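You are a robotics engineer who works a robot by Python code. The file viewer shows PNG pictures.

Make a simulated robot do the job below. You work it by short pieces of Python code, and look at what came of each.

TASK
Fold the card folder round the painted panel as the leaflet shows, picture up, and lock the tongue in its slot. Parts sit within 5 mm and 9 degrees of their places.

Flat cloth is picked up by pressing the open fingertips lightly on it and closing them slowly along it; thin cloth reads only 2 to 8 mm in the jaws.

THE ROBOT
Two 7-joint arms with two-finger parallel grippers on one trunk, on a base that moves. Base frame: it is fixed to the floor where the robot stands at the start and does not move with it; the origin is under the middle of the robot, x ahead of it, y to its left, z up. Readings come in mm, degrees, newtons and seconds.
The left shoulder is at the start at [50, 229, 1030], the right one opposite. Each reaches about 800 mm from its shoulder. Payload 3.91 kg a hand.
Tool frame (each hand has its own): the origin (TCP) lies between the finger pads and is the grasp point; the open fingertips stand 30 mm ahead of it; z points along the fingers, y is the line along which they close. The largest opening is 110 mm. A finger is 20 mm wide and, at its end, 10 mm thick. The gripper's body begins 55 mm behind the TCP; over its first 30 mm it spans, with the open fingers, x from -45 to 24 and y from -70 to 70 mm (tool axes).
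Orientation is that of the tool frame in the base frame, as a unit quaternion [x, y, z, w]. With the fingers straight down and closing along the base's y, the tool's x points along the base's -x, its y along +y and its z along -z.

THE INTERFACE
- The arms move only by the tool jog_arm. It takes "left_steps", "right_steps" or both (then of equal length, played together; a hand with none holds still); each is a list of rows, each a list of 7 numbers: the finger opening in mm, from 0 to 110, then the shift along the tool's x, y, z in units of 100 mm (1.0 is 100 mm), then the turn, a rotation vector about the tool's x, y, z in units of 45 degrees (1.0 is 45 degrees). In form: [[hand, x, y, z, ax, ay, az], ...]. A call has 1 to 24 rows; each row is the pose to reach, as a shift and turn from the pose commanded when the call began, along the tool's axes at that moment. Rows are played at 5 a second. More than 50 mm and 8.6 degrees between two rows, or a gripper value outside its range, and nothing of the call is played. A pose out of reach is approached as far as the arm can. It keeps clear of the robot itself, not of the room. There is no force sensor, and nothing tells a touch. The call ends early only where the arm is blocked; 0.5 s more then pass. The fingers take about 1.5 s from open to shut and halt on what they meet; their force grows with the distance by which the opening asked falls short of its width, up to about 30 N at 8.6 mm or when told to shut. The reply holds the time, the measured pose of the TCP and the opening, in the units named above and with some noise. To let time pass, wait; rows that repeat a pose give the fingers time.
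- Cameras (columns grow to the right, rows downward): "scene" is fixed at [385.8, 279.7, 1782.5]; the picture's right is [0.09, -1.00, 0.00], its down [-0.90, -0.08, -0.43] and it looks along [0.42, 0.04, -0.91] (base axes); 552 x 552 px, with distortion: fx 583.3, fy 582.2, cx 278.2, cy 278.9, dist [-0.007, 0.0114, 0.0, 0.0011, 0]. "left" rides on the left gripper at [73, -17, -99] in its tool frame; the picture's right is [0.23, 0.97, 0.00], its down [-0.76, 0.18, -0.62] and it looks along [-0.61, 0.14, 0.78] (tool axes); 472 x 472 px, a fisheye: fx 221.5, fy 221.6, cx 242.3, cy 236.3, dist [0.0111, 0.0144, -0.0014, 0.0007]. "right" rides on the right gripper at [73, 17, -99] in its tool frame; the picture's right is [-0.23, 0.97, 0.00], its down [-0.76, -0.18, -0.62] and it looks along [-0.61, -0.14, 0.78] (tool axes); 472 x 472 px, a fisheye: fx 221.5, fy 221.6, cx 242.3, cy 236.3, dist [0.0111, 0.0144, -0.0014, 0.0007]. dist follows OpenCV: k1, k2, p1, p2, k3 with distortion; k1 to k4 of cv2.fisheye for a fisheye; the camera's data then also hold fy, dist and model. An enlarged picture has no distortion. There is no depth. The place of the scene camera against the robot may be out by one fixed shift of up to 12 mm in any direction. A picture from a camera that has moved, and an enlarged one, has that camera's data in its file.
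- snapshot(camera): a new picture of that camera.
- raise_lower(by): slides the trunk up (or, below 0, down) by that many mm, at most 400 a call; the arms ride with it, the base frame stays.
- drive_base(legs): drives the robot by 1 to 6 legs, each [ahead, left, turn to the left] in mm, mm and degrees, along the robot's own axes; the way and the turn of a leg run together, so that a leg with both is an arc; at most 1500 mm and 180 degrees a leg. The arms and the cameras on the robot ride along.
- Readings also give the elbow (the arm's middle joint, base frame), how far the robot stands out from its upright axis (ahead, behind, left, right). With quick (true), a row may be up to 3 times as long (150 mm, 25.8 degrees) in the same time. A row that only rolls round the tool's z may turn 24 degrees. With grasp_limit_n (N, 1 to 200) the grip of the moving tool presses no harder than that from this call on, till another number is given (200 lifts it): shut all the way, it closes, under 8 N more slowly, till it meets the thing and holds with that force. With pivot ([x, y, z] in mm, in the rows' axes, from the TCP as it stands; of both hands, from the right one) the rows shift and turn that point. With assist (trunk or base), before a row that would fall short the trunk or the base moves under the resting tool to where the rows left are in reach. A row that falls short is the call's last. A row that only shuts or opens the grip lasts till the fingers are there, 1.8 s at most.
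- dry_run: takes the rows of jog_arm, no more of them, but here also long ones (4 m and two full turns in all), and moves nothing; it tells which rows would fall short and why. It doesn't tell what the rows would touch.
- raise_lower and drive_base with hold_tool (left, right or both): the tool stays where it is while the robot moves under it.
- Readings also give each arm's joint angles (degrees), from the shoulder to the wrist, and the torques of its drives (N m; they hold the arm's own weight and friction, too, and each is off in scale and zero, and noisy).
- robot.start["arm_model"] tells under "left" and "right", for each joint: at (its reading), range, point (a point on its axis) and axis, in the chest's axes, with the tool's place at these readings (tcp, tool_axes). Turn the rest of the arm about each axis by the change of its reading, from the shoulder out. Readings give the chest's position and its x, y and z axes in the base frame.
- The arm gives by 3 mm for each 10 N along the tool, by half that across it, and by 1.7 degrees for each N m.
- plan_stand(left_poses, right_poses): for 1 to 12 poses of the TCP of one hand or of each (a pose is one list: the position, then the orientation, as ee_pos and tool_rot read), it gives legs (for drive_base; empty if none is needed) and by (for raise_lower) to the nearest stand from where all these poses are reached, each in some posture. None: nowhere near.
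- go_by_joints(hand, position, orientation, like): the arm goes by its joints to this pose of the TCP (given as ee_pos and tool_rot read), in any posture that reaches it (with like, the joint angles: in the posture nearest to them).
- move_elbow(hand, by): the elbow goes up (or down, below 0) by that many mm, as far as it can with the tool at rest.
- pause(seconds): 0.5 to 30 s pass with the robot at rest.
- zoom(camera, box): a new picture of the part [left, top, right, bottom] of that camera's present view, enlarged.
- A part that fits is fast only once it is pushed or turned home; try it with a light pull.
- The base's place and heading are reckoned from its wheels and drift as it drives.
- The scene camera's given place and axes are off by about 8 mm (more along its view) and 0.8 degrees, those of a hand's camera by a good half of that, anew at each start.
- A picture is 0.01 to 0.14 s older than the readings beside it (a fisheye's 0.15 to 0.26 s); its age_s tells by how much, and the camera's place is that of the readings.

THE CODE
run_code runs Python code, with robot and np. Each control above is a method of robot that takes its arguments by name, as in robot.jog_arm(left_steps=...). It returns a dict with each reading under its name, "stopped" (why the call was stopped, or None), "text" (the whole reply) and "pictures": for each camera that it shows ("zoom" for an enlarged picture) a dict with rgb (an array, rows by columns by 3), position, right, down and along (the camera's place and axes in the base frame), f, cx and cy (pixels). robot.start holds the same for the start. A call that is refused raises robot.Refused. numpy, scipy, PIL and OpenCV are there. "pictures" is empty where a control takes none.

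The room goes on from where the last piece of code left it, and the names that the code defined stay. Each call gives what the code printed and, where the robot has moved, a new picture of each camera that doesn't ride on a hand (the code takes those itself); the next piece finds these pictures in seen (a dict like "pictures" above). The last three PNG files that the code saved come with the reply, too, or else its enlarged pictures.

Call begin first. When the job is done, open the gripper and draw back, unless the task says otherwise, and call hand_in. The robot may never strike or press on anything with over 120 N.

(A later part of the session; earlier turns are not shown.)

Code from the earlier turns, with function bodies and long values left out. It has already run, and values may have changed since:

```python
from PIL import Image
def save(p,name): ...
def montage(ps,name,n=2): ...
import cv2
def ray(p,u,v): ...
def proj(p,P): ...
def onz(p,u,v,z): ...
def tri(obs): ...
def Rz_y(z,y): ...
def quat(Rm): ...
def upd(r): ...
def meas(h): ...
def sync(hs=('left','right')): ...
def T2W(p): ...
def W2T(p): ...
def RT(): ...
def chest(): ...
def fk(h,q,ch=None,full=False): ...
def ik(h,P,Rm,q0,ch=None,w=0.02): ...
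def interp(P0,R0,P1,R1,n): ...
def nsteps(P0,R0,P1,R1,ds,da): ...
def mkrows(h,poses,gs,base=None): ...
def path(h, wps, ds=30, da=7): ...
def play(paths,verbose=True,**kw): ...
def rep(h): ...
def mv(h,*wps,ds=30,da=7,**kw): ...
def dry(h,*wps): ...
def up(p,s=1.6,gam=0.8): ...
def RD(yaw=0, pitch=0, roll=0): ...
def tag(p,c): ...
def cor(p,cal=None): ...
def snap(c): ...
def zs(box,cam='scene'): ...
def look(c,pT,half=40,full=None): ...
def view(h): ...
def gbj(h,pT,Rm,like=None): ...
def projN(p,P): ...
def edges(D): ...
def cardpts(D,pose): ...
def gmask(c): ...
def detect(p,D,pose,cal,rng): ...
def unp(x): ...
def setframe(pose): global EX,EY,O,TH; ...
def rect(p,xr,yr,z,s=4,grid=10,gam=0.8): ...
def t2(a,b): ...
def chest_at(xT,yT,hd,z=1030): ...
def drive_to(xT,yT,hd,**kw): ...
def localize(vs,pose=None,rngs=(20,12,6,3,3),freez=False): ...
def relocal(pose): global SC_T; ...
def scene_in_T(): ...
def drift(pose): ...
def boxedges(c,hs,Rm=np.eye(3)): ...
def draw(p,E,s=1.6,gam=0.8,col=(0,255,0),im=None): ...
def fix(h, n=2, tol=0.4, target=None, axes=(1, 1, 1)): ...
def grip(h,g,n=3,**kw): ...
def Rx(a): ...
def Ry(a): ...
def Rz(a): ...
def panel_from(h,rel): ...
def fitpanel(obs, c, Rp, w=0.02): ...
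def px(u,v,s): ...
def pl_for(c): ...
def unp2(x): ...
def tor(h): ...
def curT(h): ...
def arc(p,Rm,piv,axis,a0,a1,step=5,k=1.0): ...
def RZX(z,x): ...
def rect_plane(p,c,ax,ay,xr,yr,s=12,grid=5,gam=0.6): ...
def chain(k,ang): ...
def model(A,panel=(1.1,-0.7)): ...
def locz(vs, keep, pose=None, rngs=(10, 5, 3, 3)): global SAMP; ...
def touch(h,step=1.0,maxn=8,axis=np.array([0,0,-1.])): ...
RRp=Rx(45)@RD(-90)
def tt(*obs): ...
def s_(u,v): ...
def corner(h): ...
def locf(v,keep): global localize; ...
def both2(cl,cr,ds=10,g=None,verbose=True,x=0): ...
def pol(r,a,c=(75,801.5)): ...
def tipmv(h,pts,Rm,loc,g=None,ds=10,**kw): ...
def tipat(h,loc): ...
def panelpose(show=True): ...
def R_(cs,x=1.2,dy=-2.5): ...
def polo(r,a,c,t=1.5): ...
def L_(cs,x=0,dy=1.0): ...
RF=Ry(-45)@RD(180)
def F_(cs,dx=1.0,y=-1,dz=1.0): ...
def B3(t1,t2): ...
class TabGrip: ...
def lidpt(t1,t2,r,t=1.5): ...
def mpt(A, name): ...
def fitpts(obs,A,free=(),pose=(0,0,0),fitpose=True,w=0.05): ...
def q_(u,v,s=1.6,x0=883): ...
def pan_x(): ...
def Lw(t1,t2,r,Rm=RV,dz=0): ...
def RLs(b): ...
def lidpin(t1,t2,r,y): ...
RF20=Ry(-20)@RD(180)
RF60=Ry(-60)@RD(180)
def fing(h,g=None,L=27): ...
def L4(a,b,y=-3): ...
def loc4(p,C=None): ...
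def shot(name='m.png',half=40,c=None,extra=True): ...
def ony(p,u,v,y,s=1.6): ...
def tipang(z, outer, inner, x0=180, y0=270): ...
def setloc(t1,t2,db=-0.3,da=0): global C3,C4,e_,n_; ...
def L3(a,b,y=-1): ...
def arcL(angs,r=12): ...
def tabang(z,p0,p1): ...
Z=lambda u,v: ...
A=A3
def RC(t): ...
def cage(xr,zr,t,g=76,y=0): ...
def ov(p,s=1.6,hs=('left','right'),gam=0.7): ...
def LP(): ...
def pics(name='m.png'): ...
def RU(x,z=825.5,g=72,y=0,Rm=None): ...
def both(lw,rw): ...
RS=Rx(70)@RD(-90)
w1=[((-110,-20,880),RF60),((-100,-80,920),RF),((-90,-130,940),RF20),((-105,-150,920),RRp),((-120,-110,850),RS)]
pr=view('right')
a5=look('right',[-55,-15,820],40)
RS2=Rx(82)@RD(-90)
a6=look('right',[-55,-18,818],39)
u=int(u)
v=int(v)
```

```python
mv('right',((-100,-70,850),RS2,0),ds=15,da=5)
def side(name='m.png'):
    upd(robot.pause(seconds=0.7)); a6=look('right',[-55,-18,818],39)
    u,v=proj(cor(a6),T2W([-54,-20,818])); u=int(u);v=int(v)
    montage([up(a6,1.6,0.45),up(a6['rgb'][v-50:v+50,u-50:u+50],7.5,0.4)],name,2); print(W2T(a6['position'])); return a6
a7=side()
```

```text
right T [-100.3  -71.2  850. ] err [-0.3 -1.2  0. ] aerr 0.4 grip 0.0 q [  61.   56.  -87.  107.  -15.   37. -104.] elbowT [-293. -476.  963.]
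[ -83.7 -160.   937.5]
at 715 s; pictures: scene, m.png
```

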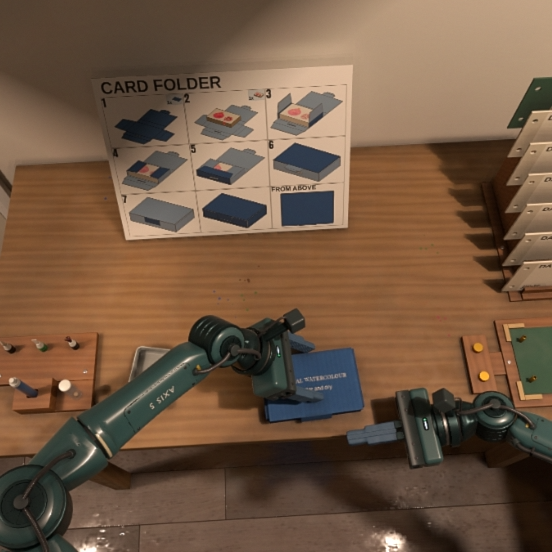

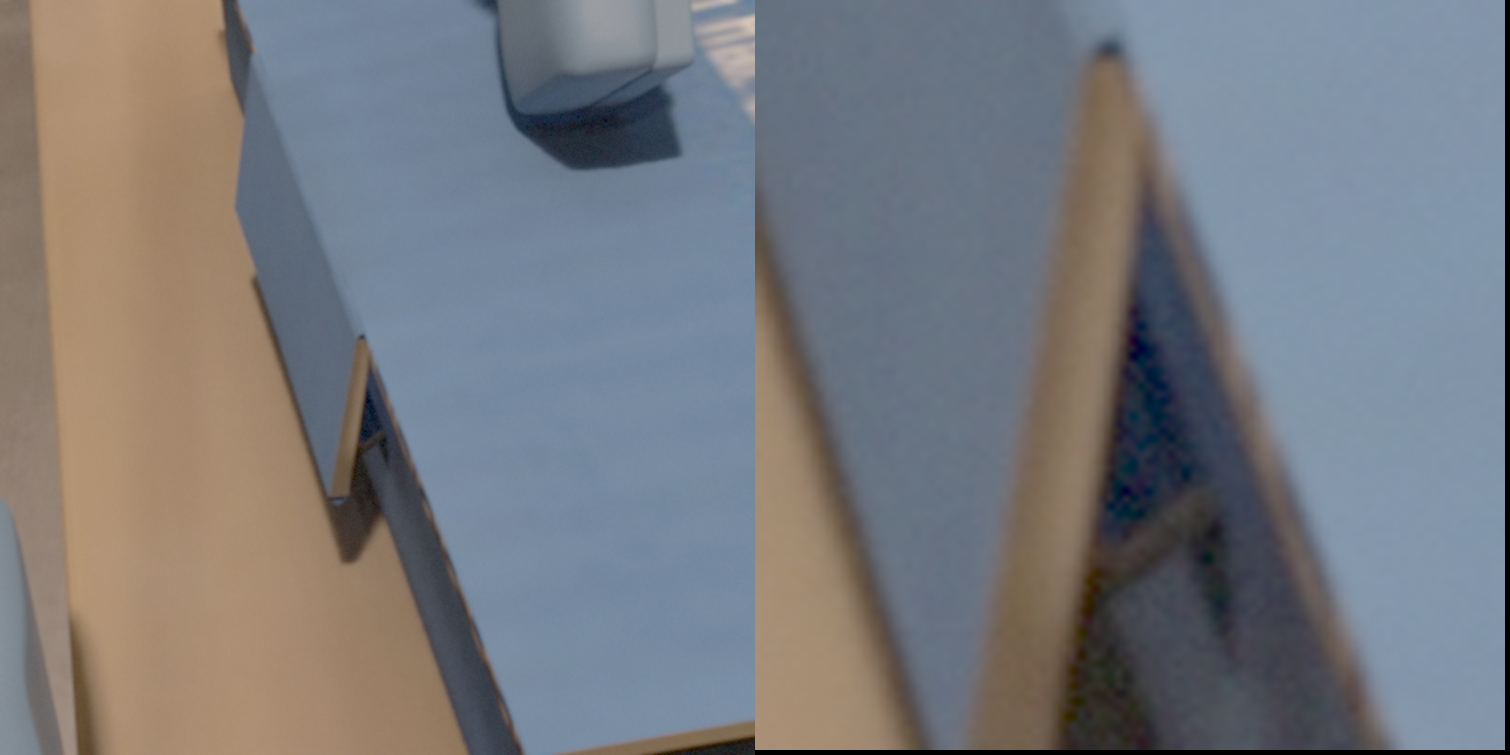

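```python
u0,v0=proj(cor(a7),T2W([-54,-20,818])); u0=int(u0)-50; v0=int(v0)-50
def c7(u,v,y): return ony(a7,(u-755+.5)/7.5-.5+u0,(v+.5)/7.5-.5+v0,y,1).round(1)
print('hinge3',c7(1105,62,-25),'hinge4',ony(a7,339,498,-25).round(1))
print('tip end up',c7(1195,487,-15),'low',c7(1215,512,-15),'kink up',c7(1135,530,-18),'kink low',c7(1140,565,-18))
print('slot end top',c7(1217,520,-19.5),'bottom',c7(1228,645,-19.5))
A4=dict(A); 
im=up(a7['rgb'][v0:v0+100,u0:u0+100],7.5,0.4).copy()
for P in [(-51.0,y,z) for y in np.linspace(-19.5,19.5,40) for z in (811.6,816.1)]+[(-51.0,-19.5,z) for z in np.linspace(811.6,816.1,8)]:
    u,v=proj(cor(a7),T2W(P)); cv2.circle(im,(int((u-u0+.5)*7.5),int((v-v0+.5)*7.5)),2,(0,255,0),-1)
Image.fromarray(im).save('m.png')
```

```text
hinge3 [-55.4 -25.  830.3] hinge4 [-58.  -25.  811.7]
tip end up [-51.9 -15.  810.6] low [-51.5 -15.  809.8] kink up [-53.8 -18.  812.3] kink low [-53.7 -18.  811.3]
slot end top [-52.4 -19.5 813.5] bottom [-52.3 -19.5 810. ]
at 715 s; pictures: m.png
```

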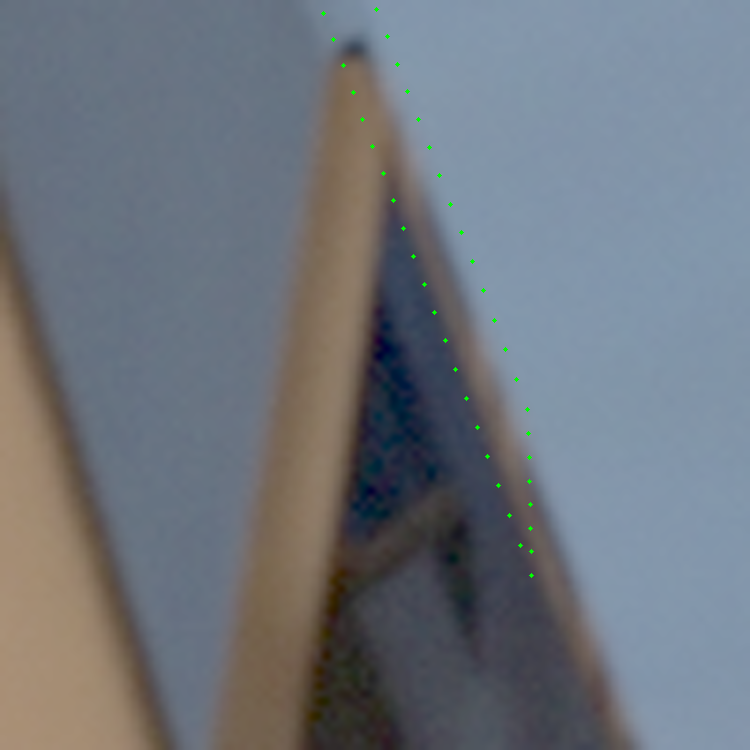

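```python
mv('left',cage(50.7,826,5.2),cage(51.9,826,5.2),ds=1); LP()
a8=side()
```

```text
left T [ 15.9  11.8 858.8] err [-0.8  0.2  0.1] aerr 0.4 grip 76.2 q [  93.   27. -104.   80.  -51.   52.  -51.] elbowT [-167.  353. 1063.]
rear [ 51.3   0.5 826.1] front [-24.5  -0.  832.9] R upc [-100.3  -40.   855.7] tq [13.9 -0.1  4.5  0.1  0.4 -0.3 -0.1] [10.4  3.8  5.5  2.5  0.7  0.1  0. ]
[ -83.7 -160.   937.6]
at 716 s; pictures: scene, m.png
```

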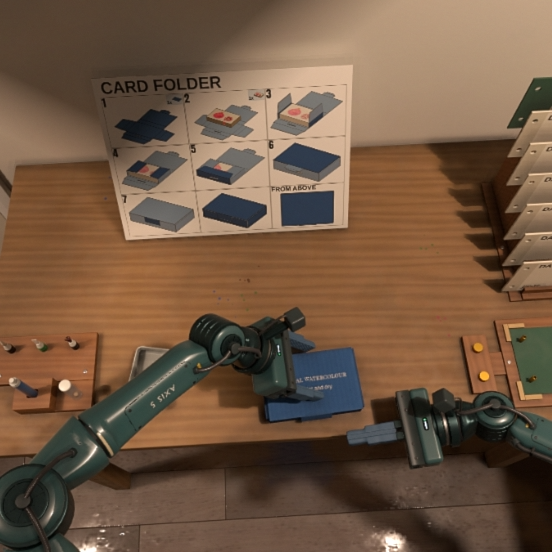

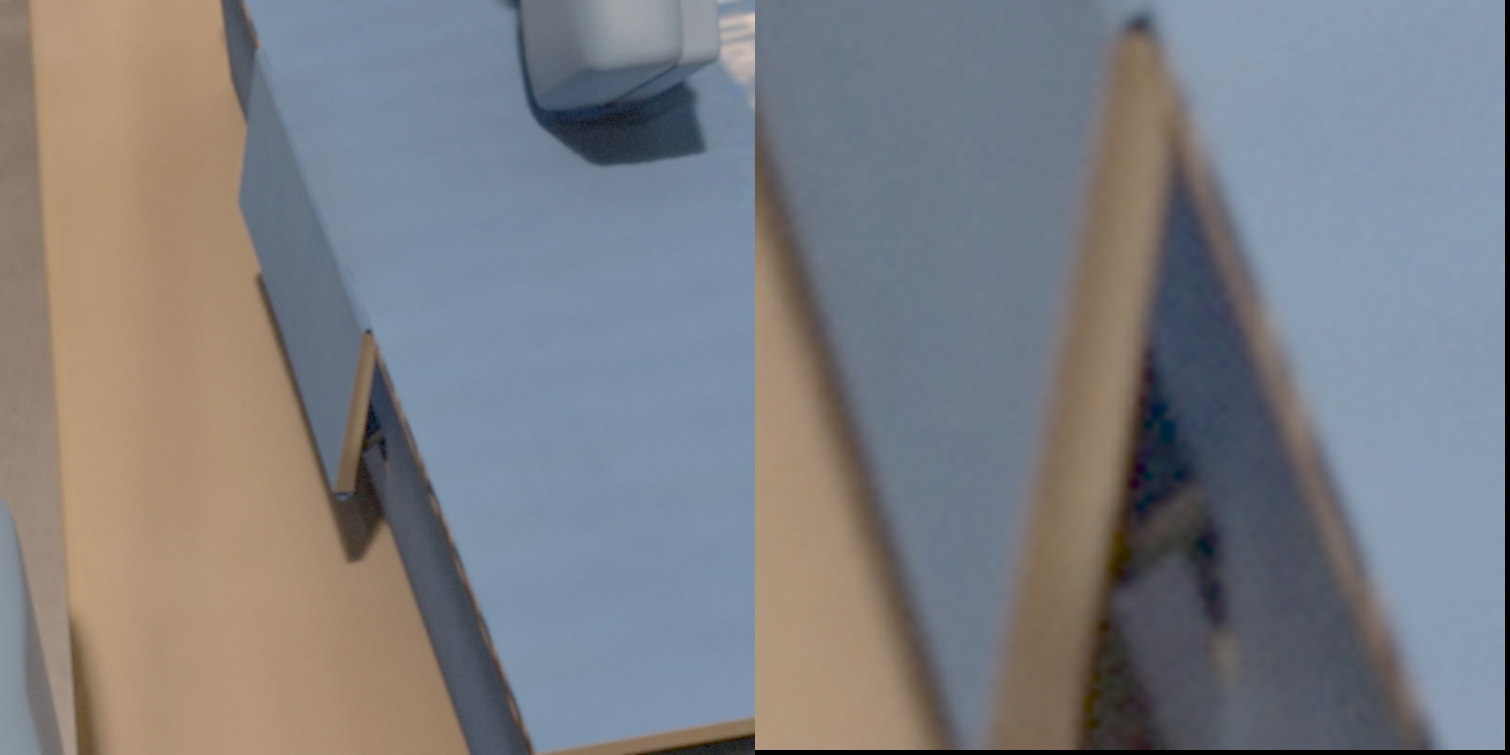

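```python
RP=Ry(-10)@RRp; CP=[-7.5,10.8,27.5]
print(RP.round(2))
mv('right',((-100,-50,865),RP,0),ds=15,da=6)
tipmv('right',[(-80,-1,830),(-68,-1,818),(-63,-1,817.5)],RP,CP,g=0,ds=8)
print(tipat('right',CP),tipat('right',[-10,0,30]),tipat('right',[-10,-11,30]))
upd(robot.pause(seconds=0.5)); b1=look('right',[-55,0,822],50); z5=zs([280,385,350,445])
A['B']=[91,89.5,81,93]; A['F']=[91,89]
montage([ov(b1,hs=('right',),gam=0.5),ov(z5,1.4,hs=('right',))],'m.png',2)
```

```text
[[-0.1  1.   0.1]
 [ 0.7  0.   0.7]
 [ 0.7  0.2 -0.7]]
right T [-100.3  -48.7  863.3] err [-0.3  1.3 -1.7] aerr 0.3 grip 0.0 q [ 116.   40. -134.  120.  -56.   13.  -49.] elbowT [-225. -416. 1159.]
right T [-77.6 -13.8 838.5] err [ 0.3  1.3 -1.5] aerr 0.3 grip 0.0 q [ 109.   32. -132.  112.  -56.   11.  -48.] elbowT [-193. -378. 1140.]
[-62.7   0.4 816.1] [-72.7   0.4 810.7] [-83.5   0.3 808.7]
at 721 s; pictures: scene, m.png
```

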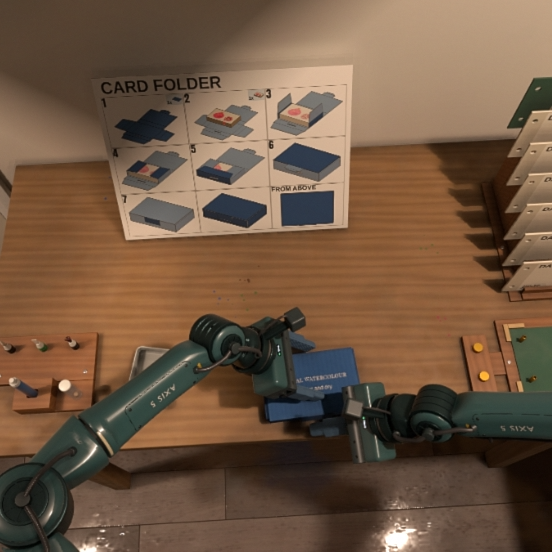

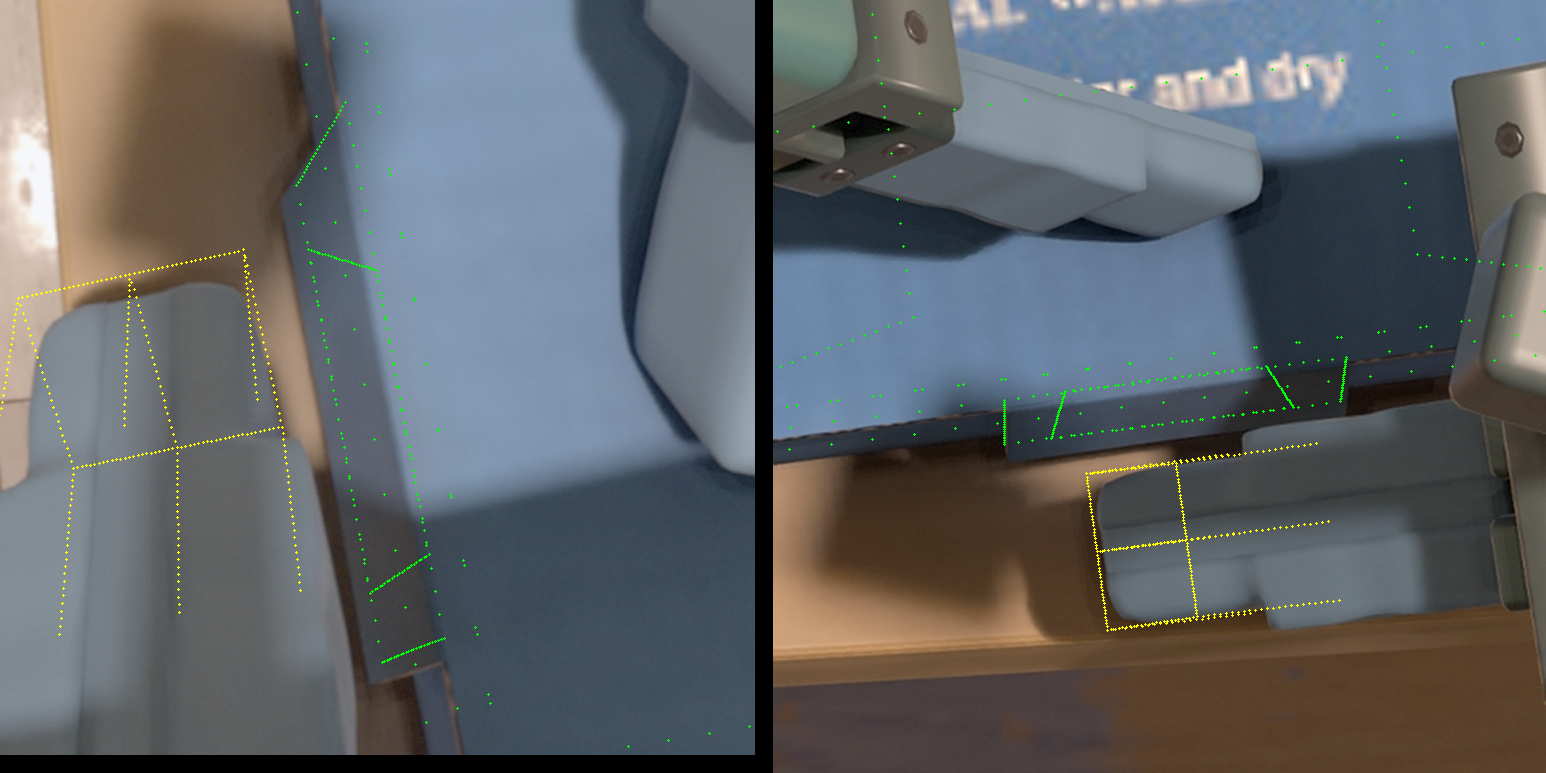

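```python
RP=Ry(-14)@RRp
tipmv('right',[(-62,-1,818),(-57,-1,818)],RP,CP,g=0,ds=1.5); print(tipat('right',CP),tor('right'))
upd(robot.pause(seconds=0.5)); b2=look('right',[-55,0,822],50); z6=zs([280,385,350,445])
tipmv('right',[(-54,-1,818)],RP,CP,g=0,ds=1); print(tipat('right',CP),tor('right')); LP()
upd(robot.pause(seconds=0.5)); b3=look('right',[-55,0,822],50); z7=zs([280,385,350,445])
A['B']=[90,90.5,90,90]; A['F']=[90,90]
montage([ov(b2,hs=(),gam=0.5),ov(z6,1.4,hs=()),ov(b3,hs=(),gam=0.5),ov(z7,1.4,hs=())],'m.png',2)
```

```text
right T [-73.4 -15.1 840.2] err [0.  0.  0.8] aerr 0.2 grip 0.0 q [ 112.   30. -135.  113.  -58.    6.  -47.] elbowT [-193. -369. 1155.]
[-57.   -0.9 818.8] [12.4  1.6  5.1 -0.9  0.2 -0.7  0. ]
right T [-71.6 -13.1 840.1] err [-1.1  2.   0.7] aerr 0.4 grip 0.0 q [ 111.   30. -135.  113.  -58.    7.  -47.] elbowT [-193. -370. 1149.]
[-55.3   1.1 818.6] [13.2  1.9  5.7 -1.8  0.2 -1.  -0. ]
rear [ 51.5   0.1 826.5] front [-24.1  -0.2 833.1] R upc [-68.3  15.2 826.4] tq [13.4  0.4  4.   0.6  0.5  0.  -0.1] [13.2  1.9  5.7 -1.8  0.2 -1.  -0. ]
at 724 s; pictures: scene, m.png
```

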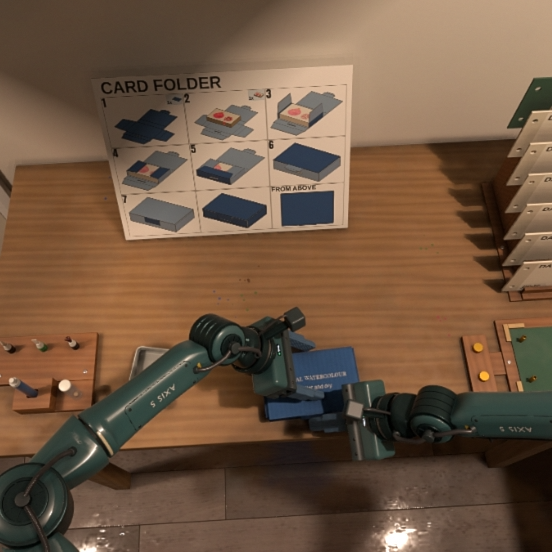

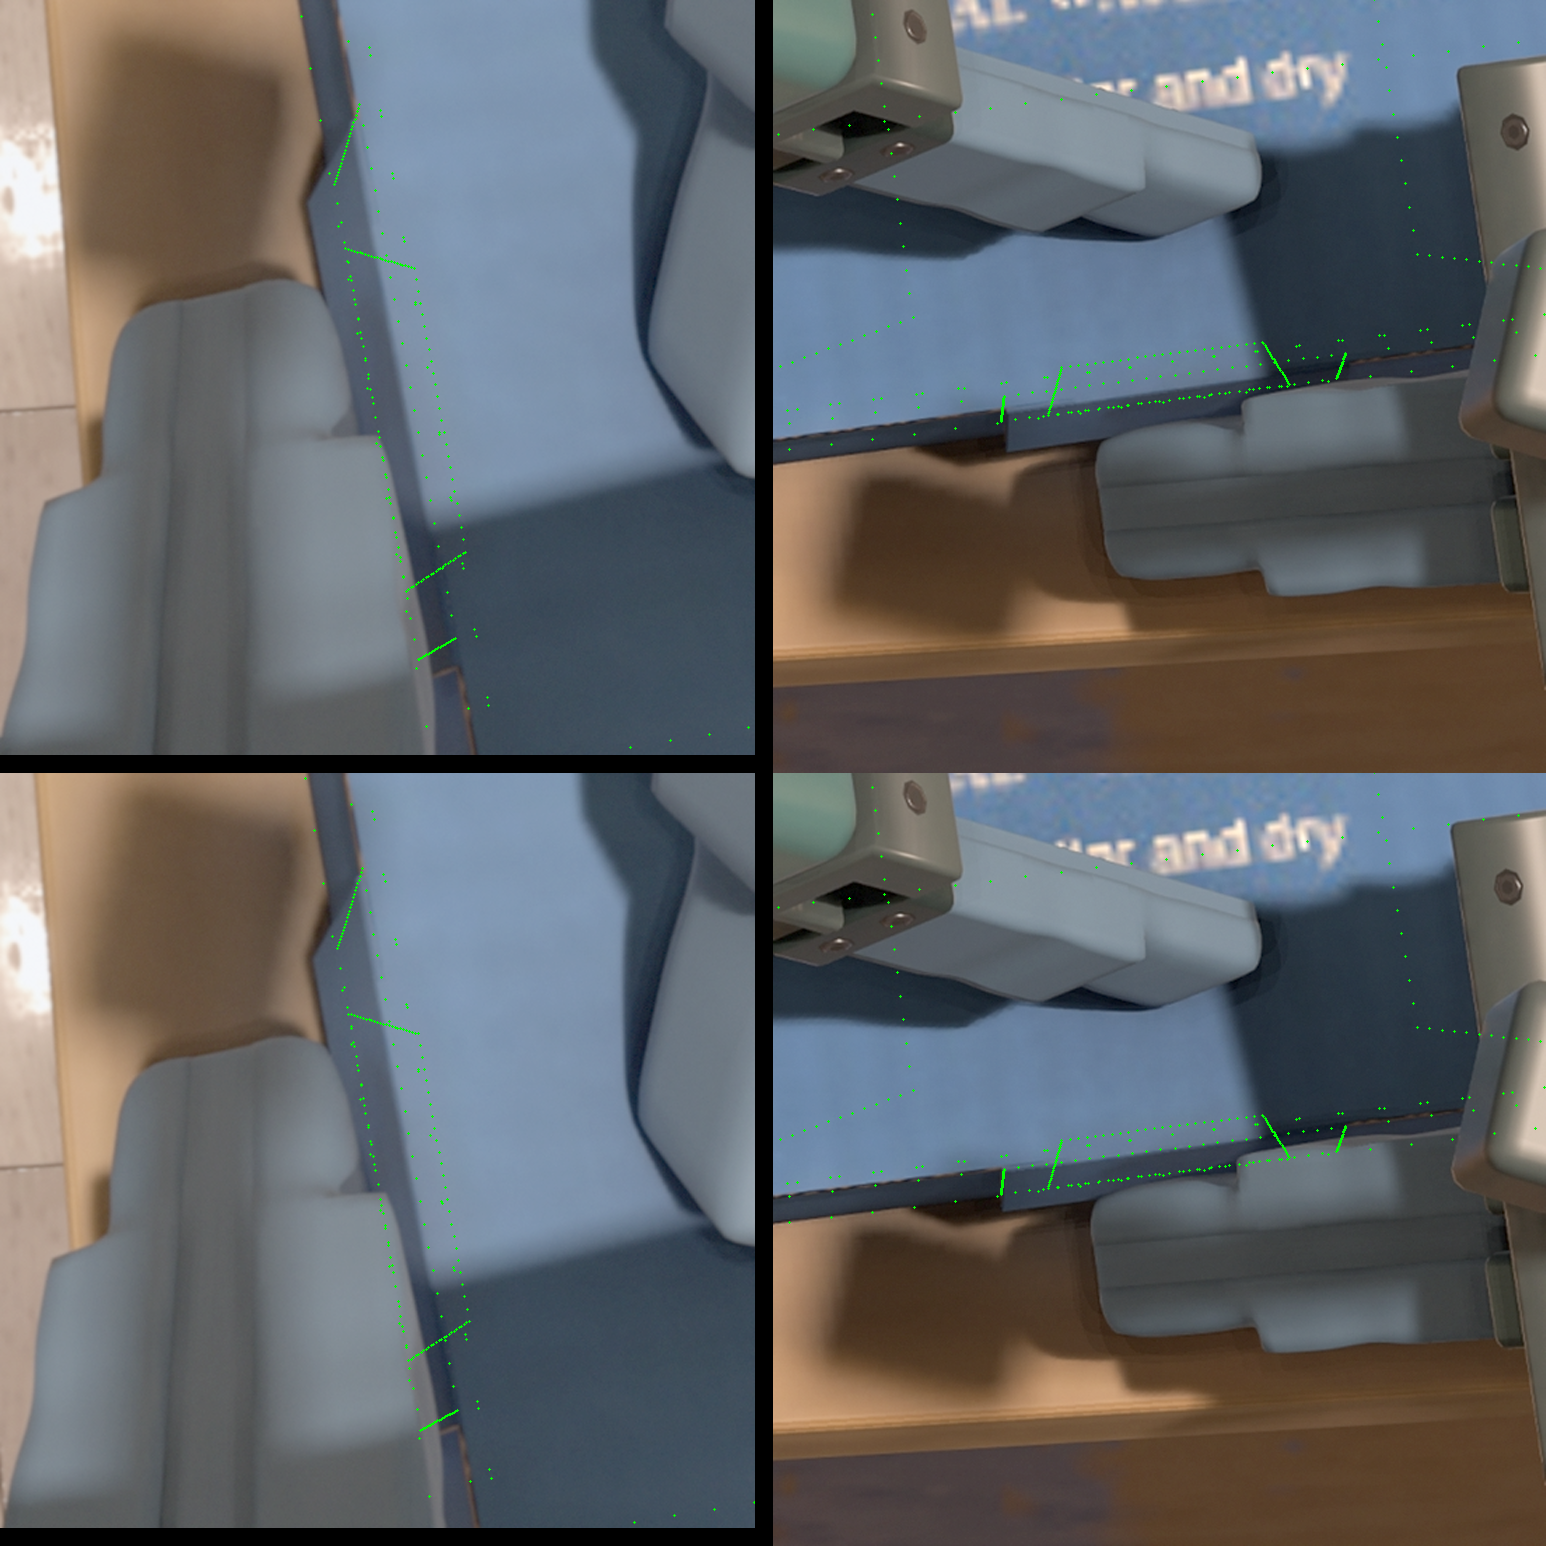

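```python
tipmv('right',[(-52.5,-1.5,818)],RP,CP,g=0,ds=0.8); print(tipat('right',CP),tor('right')); LP()
upd(robot.pause(seconds=0.5)); b4=look('right',[-55,0,822],50); z8=zs([280,385,350,445])
tipmv('right',[(-51,-1.5,818)],RP,CP,g=0,ds=0.8); print(tipat('right',CP),tor('right')); LP()
upd(robot.pause(seconds=0.5)); b5=look('right',[-55,0,822],50); z9=zs([280,385,350,445])
montage([ov(b4,hs=(),gam=0.5),ov(z8,1.4,hs=()),ov(b5,hs=(),gam=0.5),ov(z9,1.4,hs=())],'m.png',2)
```

```text
right T [-69.4 -14.7 838.6] err [-0.4  0.9 -0.8] aerr 0.4 grip 0.0 q [ 111.   30. -134.  112.  -58.    7.  -48.] elbowT [-192. -374. 1147.]
[-53.1  -0.5 817.1] [13.4  2.2  5.7 -2.3  0.1 -1.1 -0. ]
rear [ 51.7   0.  826.4] front [-24.   -0.3 833.1] R upc [-66.1  13.6 824.9] tq [13.1  0.3  3.8  1.2  0.5  0.1  0. ] [13.4  2.2  5.7 -2.3  0.1 -1.1 -0. ]
right T [-68.2 -15.8 838.4] err [-0.7 -0.2 -1. ] aerr 0.4 grip 0.0 q [ 110.   31. -134.  112.  -58.    8.  -48.] elbowT [-191. -374. 1147.]
[-51.9  -1.6 816.9] [13.6  2.3  5.8 -2.4  0.1 -1.2 -0. ]
rear [ 51.8  -0.1 826.5] front [-23.9  -0.2 833. ] R upc [-64.9  12.5 824.7] tq [13.1  0.3  3.7  1.1  0.6  0.1 -0. ] [13.6  2.3  5.8 -2.4  0.1 -1.2 -0. ]
at 726 s; pictures: scene, m.png
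```

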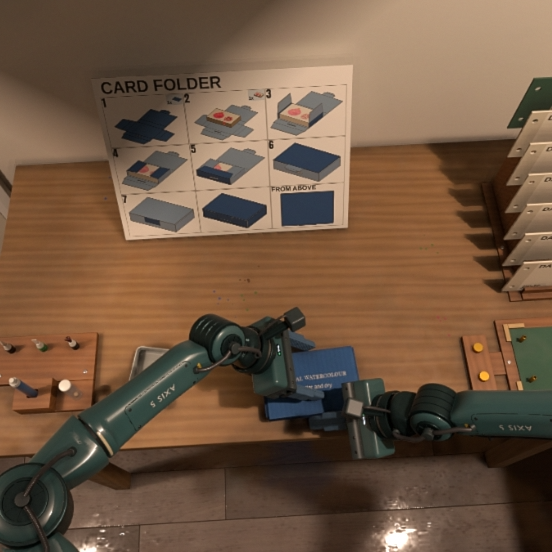

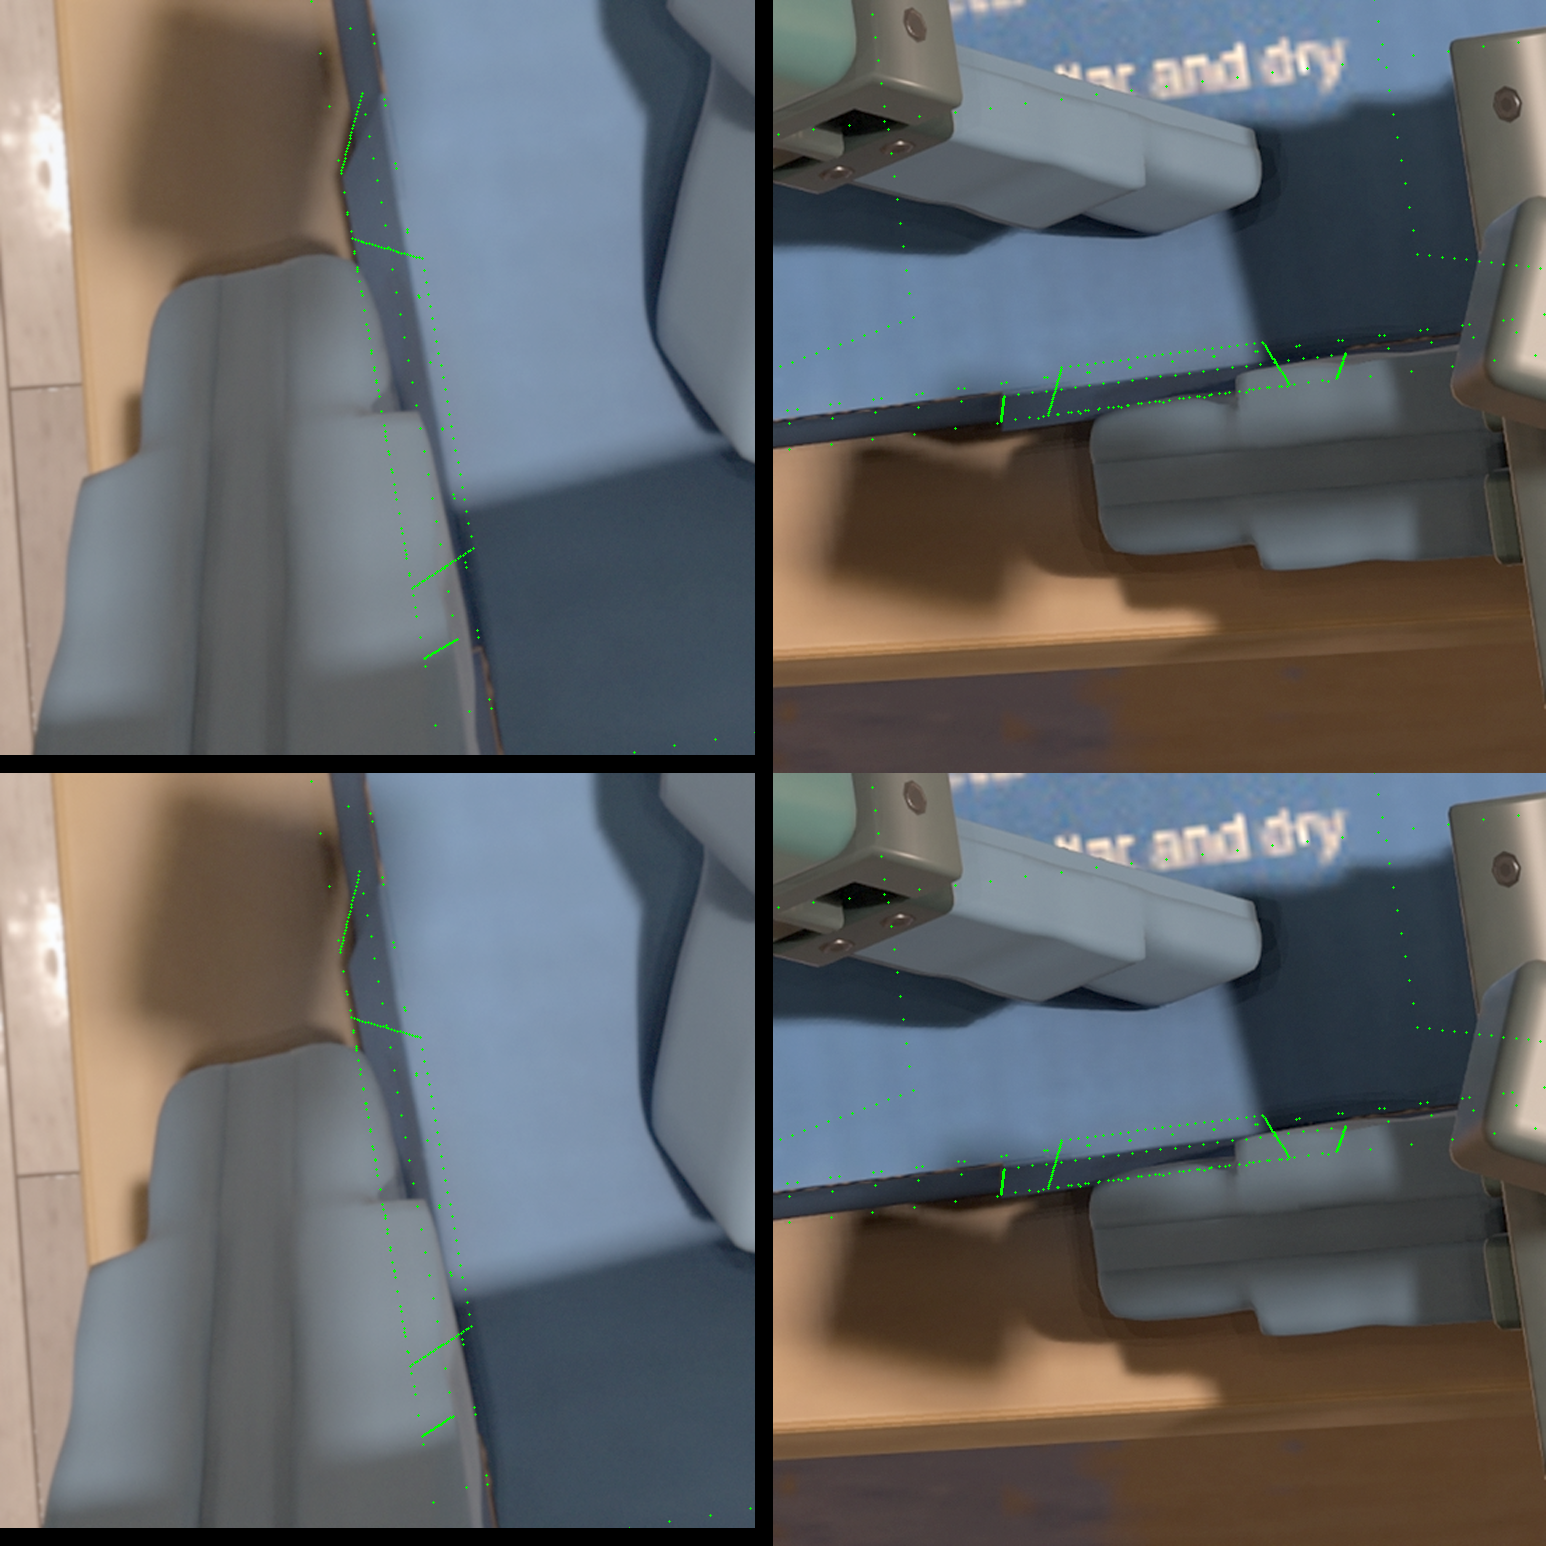

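```python
tipmv('right',[(-49.6,-1.5,818)],RP,CP,g=0,ds=0.7); print(tipat('right',CP),tor('right')); LP()
upd(robot.pause(seconds=0.5)); b6=look('right',[-55,0,822],50); z10=zs([280,385,350,445])
tipmv('right',[(-48.3,-1.5,818)],RP,CP,g=0,ds=0.7); print(tipat('right',CP),tor('right')); LP()
upd(robot.pause(seconds=0.5)); b7=look('right',[-55,0,822],50); z11=zs([280,385,350,445])
montage([up(b6,1.6,0.5),up(z10,1.4,0.6),up(b7,1.6,0.5),up(z11,1.4,0.6)],'m.png',2)
montage([up(z['rgb'][240:350,100:260],4,0.5) for z in (z5,z7,z8,z9,z10,z11)],'m2.png',3)
```

```text
right T [-67.9 -14.8 838.3] err [-1.9  0.8 -1.1] aerr 0.4 grip 0.0 q [ 110.   31. -133.  112.  -58.    8.  -48.] elbowT [-192. -374. 1144.]
[-51.6  -0.6 816.8] [13.8  2.3  5.7 -2.3  0.  -1.2 -0. ]
rear [ 52.5  -0.7 827.5] front [-23.7  -0.8 834. ] R upc [-64.7  13.5 824.6] tq [12.7 -0.1  3.6  1.2  0.6  0.2 -0. ] [13.8  2.3  5.7 -2.3  0.  -1.2 -0. ]
right T [-66.6 -16.8 838.6] err [-1.9 -1.2 -0.8] aerr 0.4 grip 0.0 q [ 110.   31. -133.  112.  -58.    8.  -48.] elbowT [-193. -376. 1144.]
[-50.3  -2.6 817.1] [14.4  2.6  6.3 -2.9  0.1 -1.5 -0.1]
rear [ 52.6  -0.6 827.4] front [-23.6  -1.  834. ] R upc [-63.3  11.5 824.9] tq [12.8 -0.1  3.8  1.1  0.8  0.4 -0. ] [14.4  2.6  6.3 -2.9  0.1 -1.5 -0.1]
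at 728 s; pictures: scene, m.png, m2.png
```

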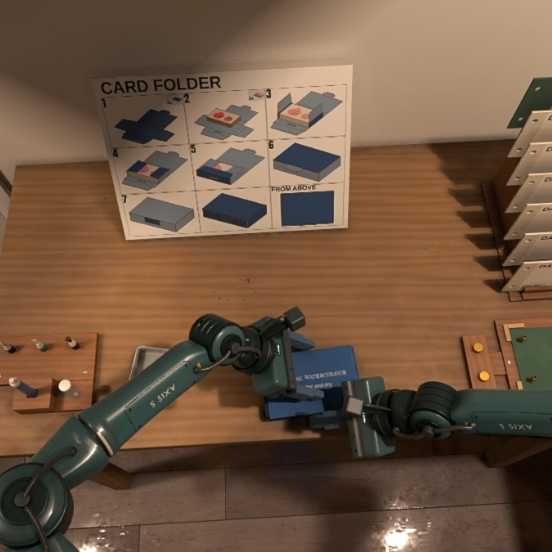

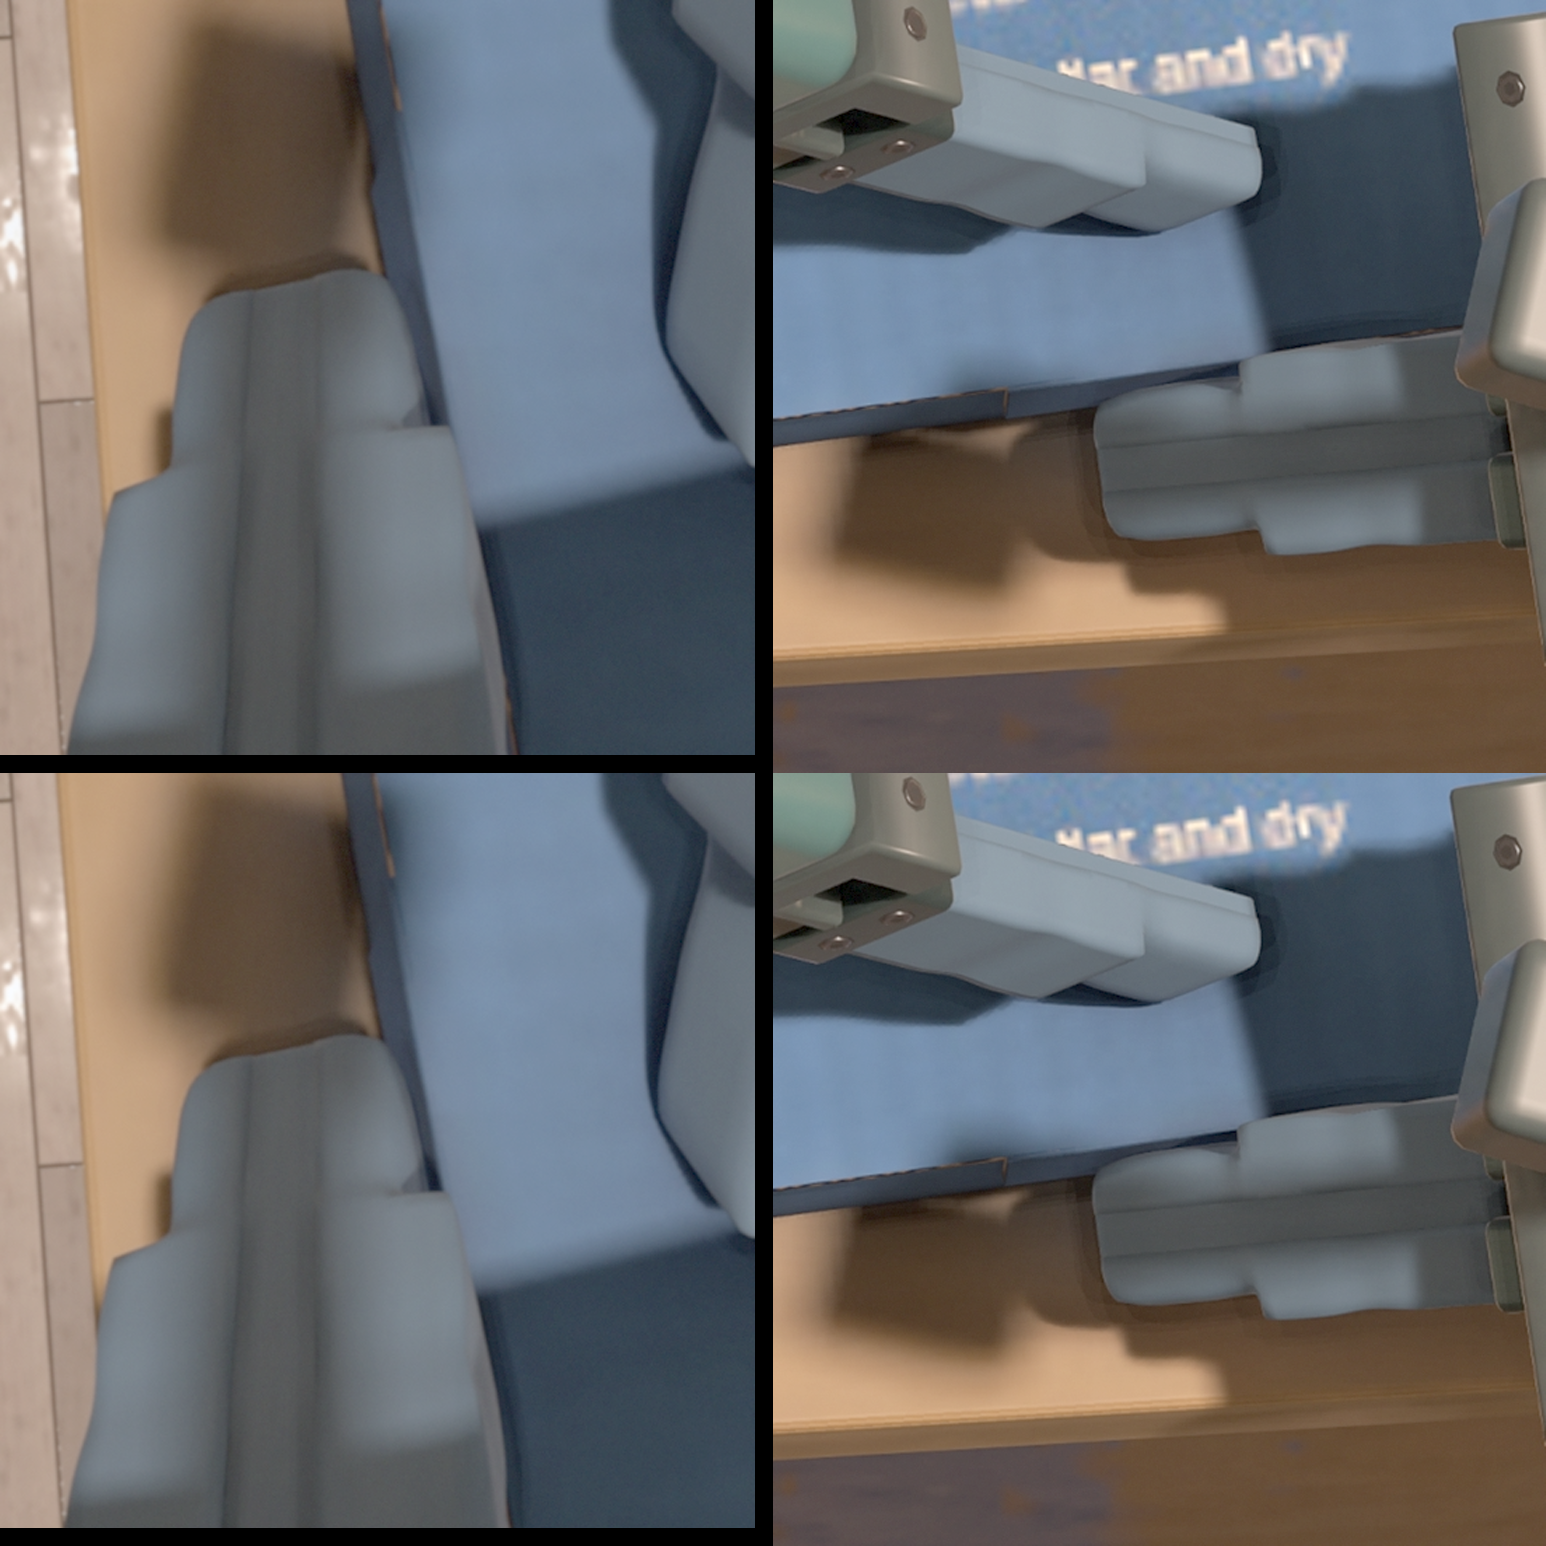

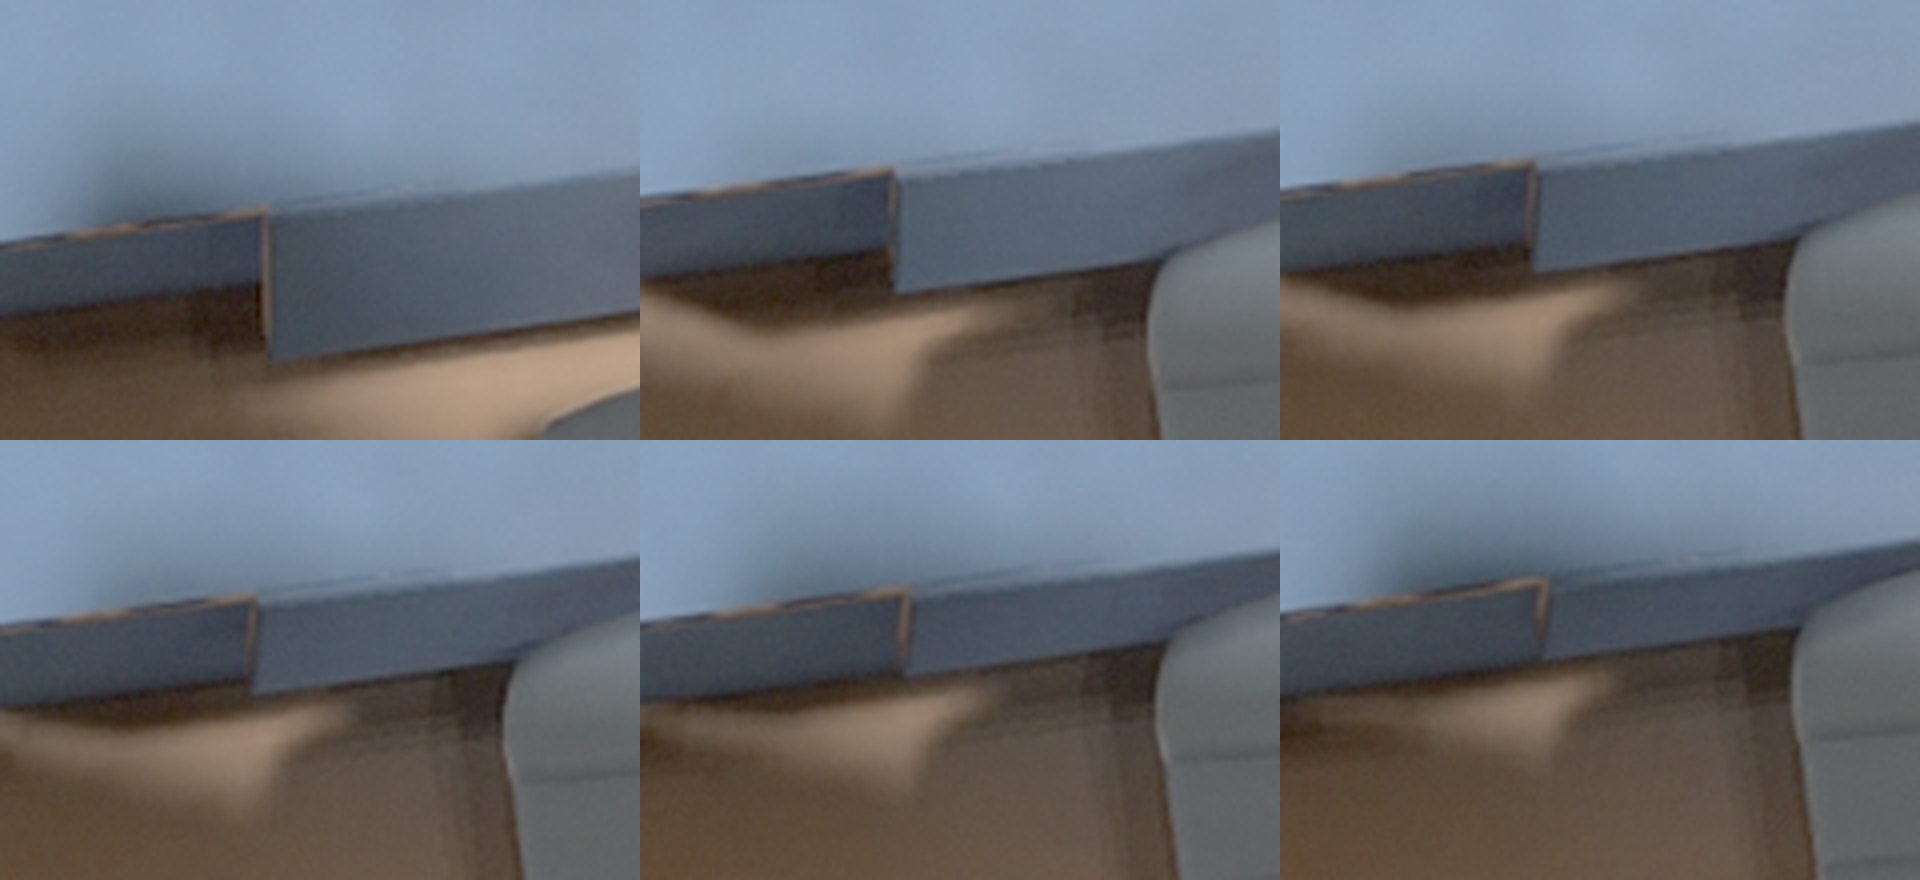

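```python
tipmv('right',[(-47.0,-1.5,818)],RP,CP,g=0,ds=0.7); print(tipat('right',CP),tor('right')); LP()
upd(robot.pause(seconds=0.5)); z12=zs([280,385,350,445])
tipmv('right',[(-46.0,-1.5,818)],RP,CP,g=0,ds=0.5); print(tipat('right',CP),tor('right')); LP()
upd(robot.pause(seconds=0.5)); z13=zs([280,385,350,445]); b8=look('right',[-55,0,822],50); zz=zs([250,335,380,450])
montage([up(z['rgb'][240:350,100:260],4,0.5) for z in (z11,z12,z13)],'m2.png',3)
montage([up(b8,1.6,0.5),up(zz,1.4,0.6)],'m.png',2)
```

```text
right T [-65.8 -16.4 838.6] err [-2.4 -0.7 -0.8] aerr 0.5 grip 0.0 q [ 110.   31. -133.  111.  -58.    9.  -49.] elbowT [-189. -377. 1138.]
[-49.6  -2.2 817.1] [14.2  2.7  6.2 -3.3  0.1 -1.5 -0. ]
rear [ 53.8  -0.9 826.2] front [-22.4  -1.5 832.5] R upc [-62.7  11.9 824.9] tq [12.9 -0.4  3.8  1.4  1.   0.5 -0. ] [14.2  2.7  6.2 -3.3  0.1 -1.5 -0. ]
right T [-64.1 -15.4 839.1] err [-1.6  0.2 -0.3] aerr 0.5 grip 0.0 q [ 109.   31. -132.  111.  -58.    9.  -49.] elbowT [-190. -375. 1136.]
[-47.8  -1.2 817.6] [13.8  2.7  5.5 -3.3 -0.1 -1.4 -0. ]
rear [ 56.   -0.4 828. ] front [-20.7  -0.4 834.5] R upc [-60.9  12.9 825.3] tq [12.5 -1.   3.5  2.2  1.2  0.5  0.1] [13.8  2.7  5.5 -3.3 -0.1 -1.4 -0. ]
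at 731 s; pictures: scene, m2.png, m.png
```

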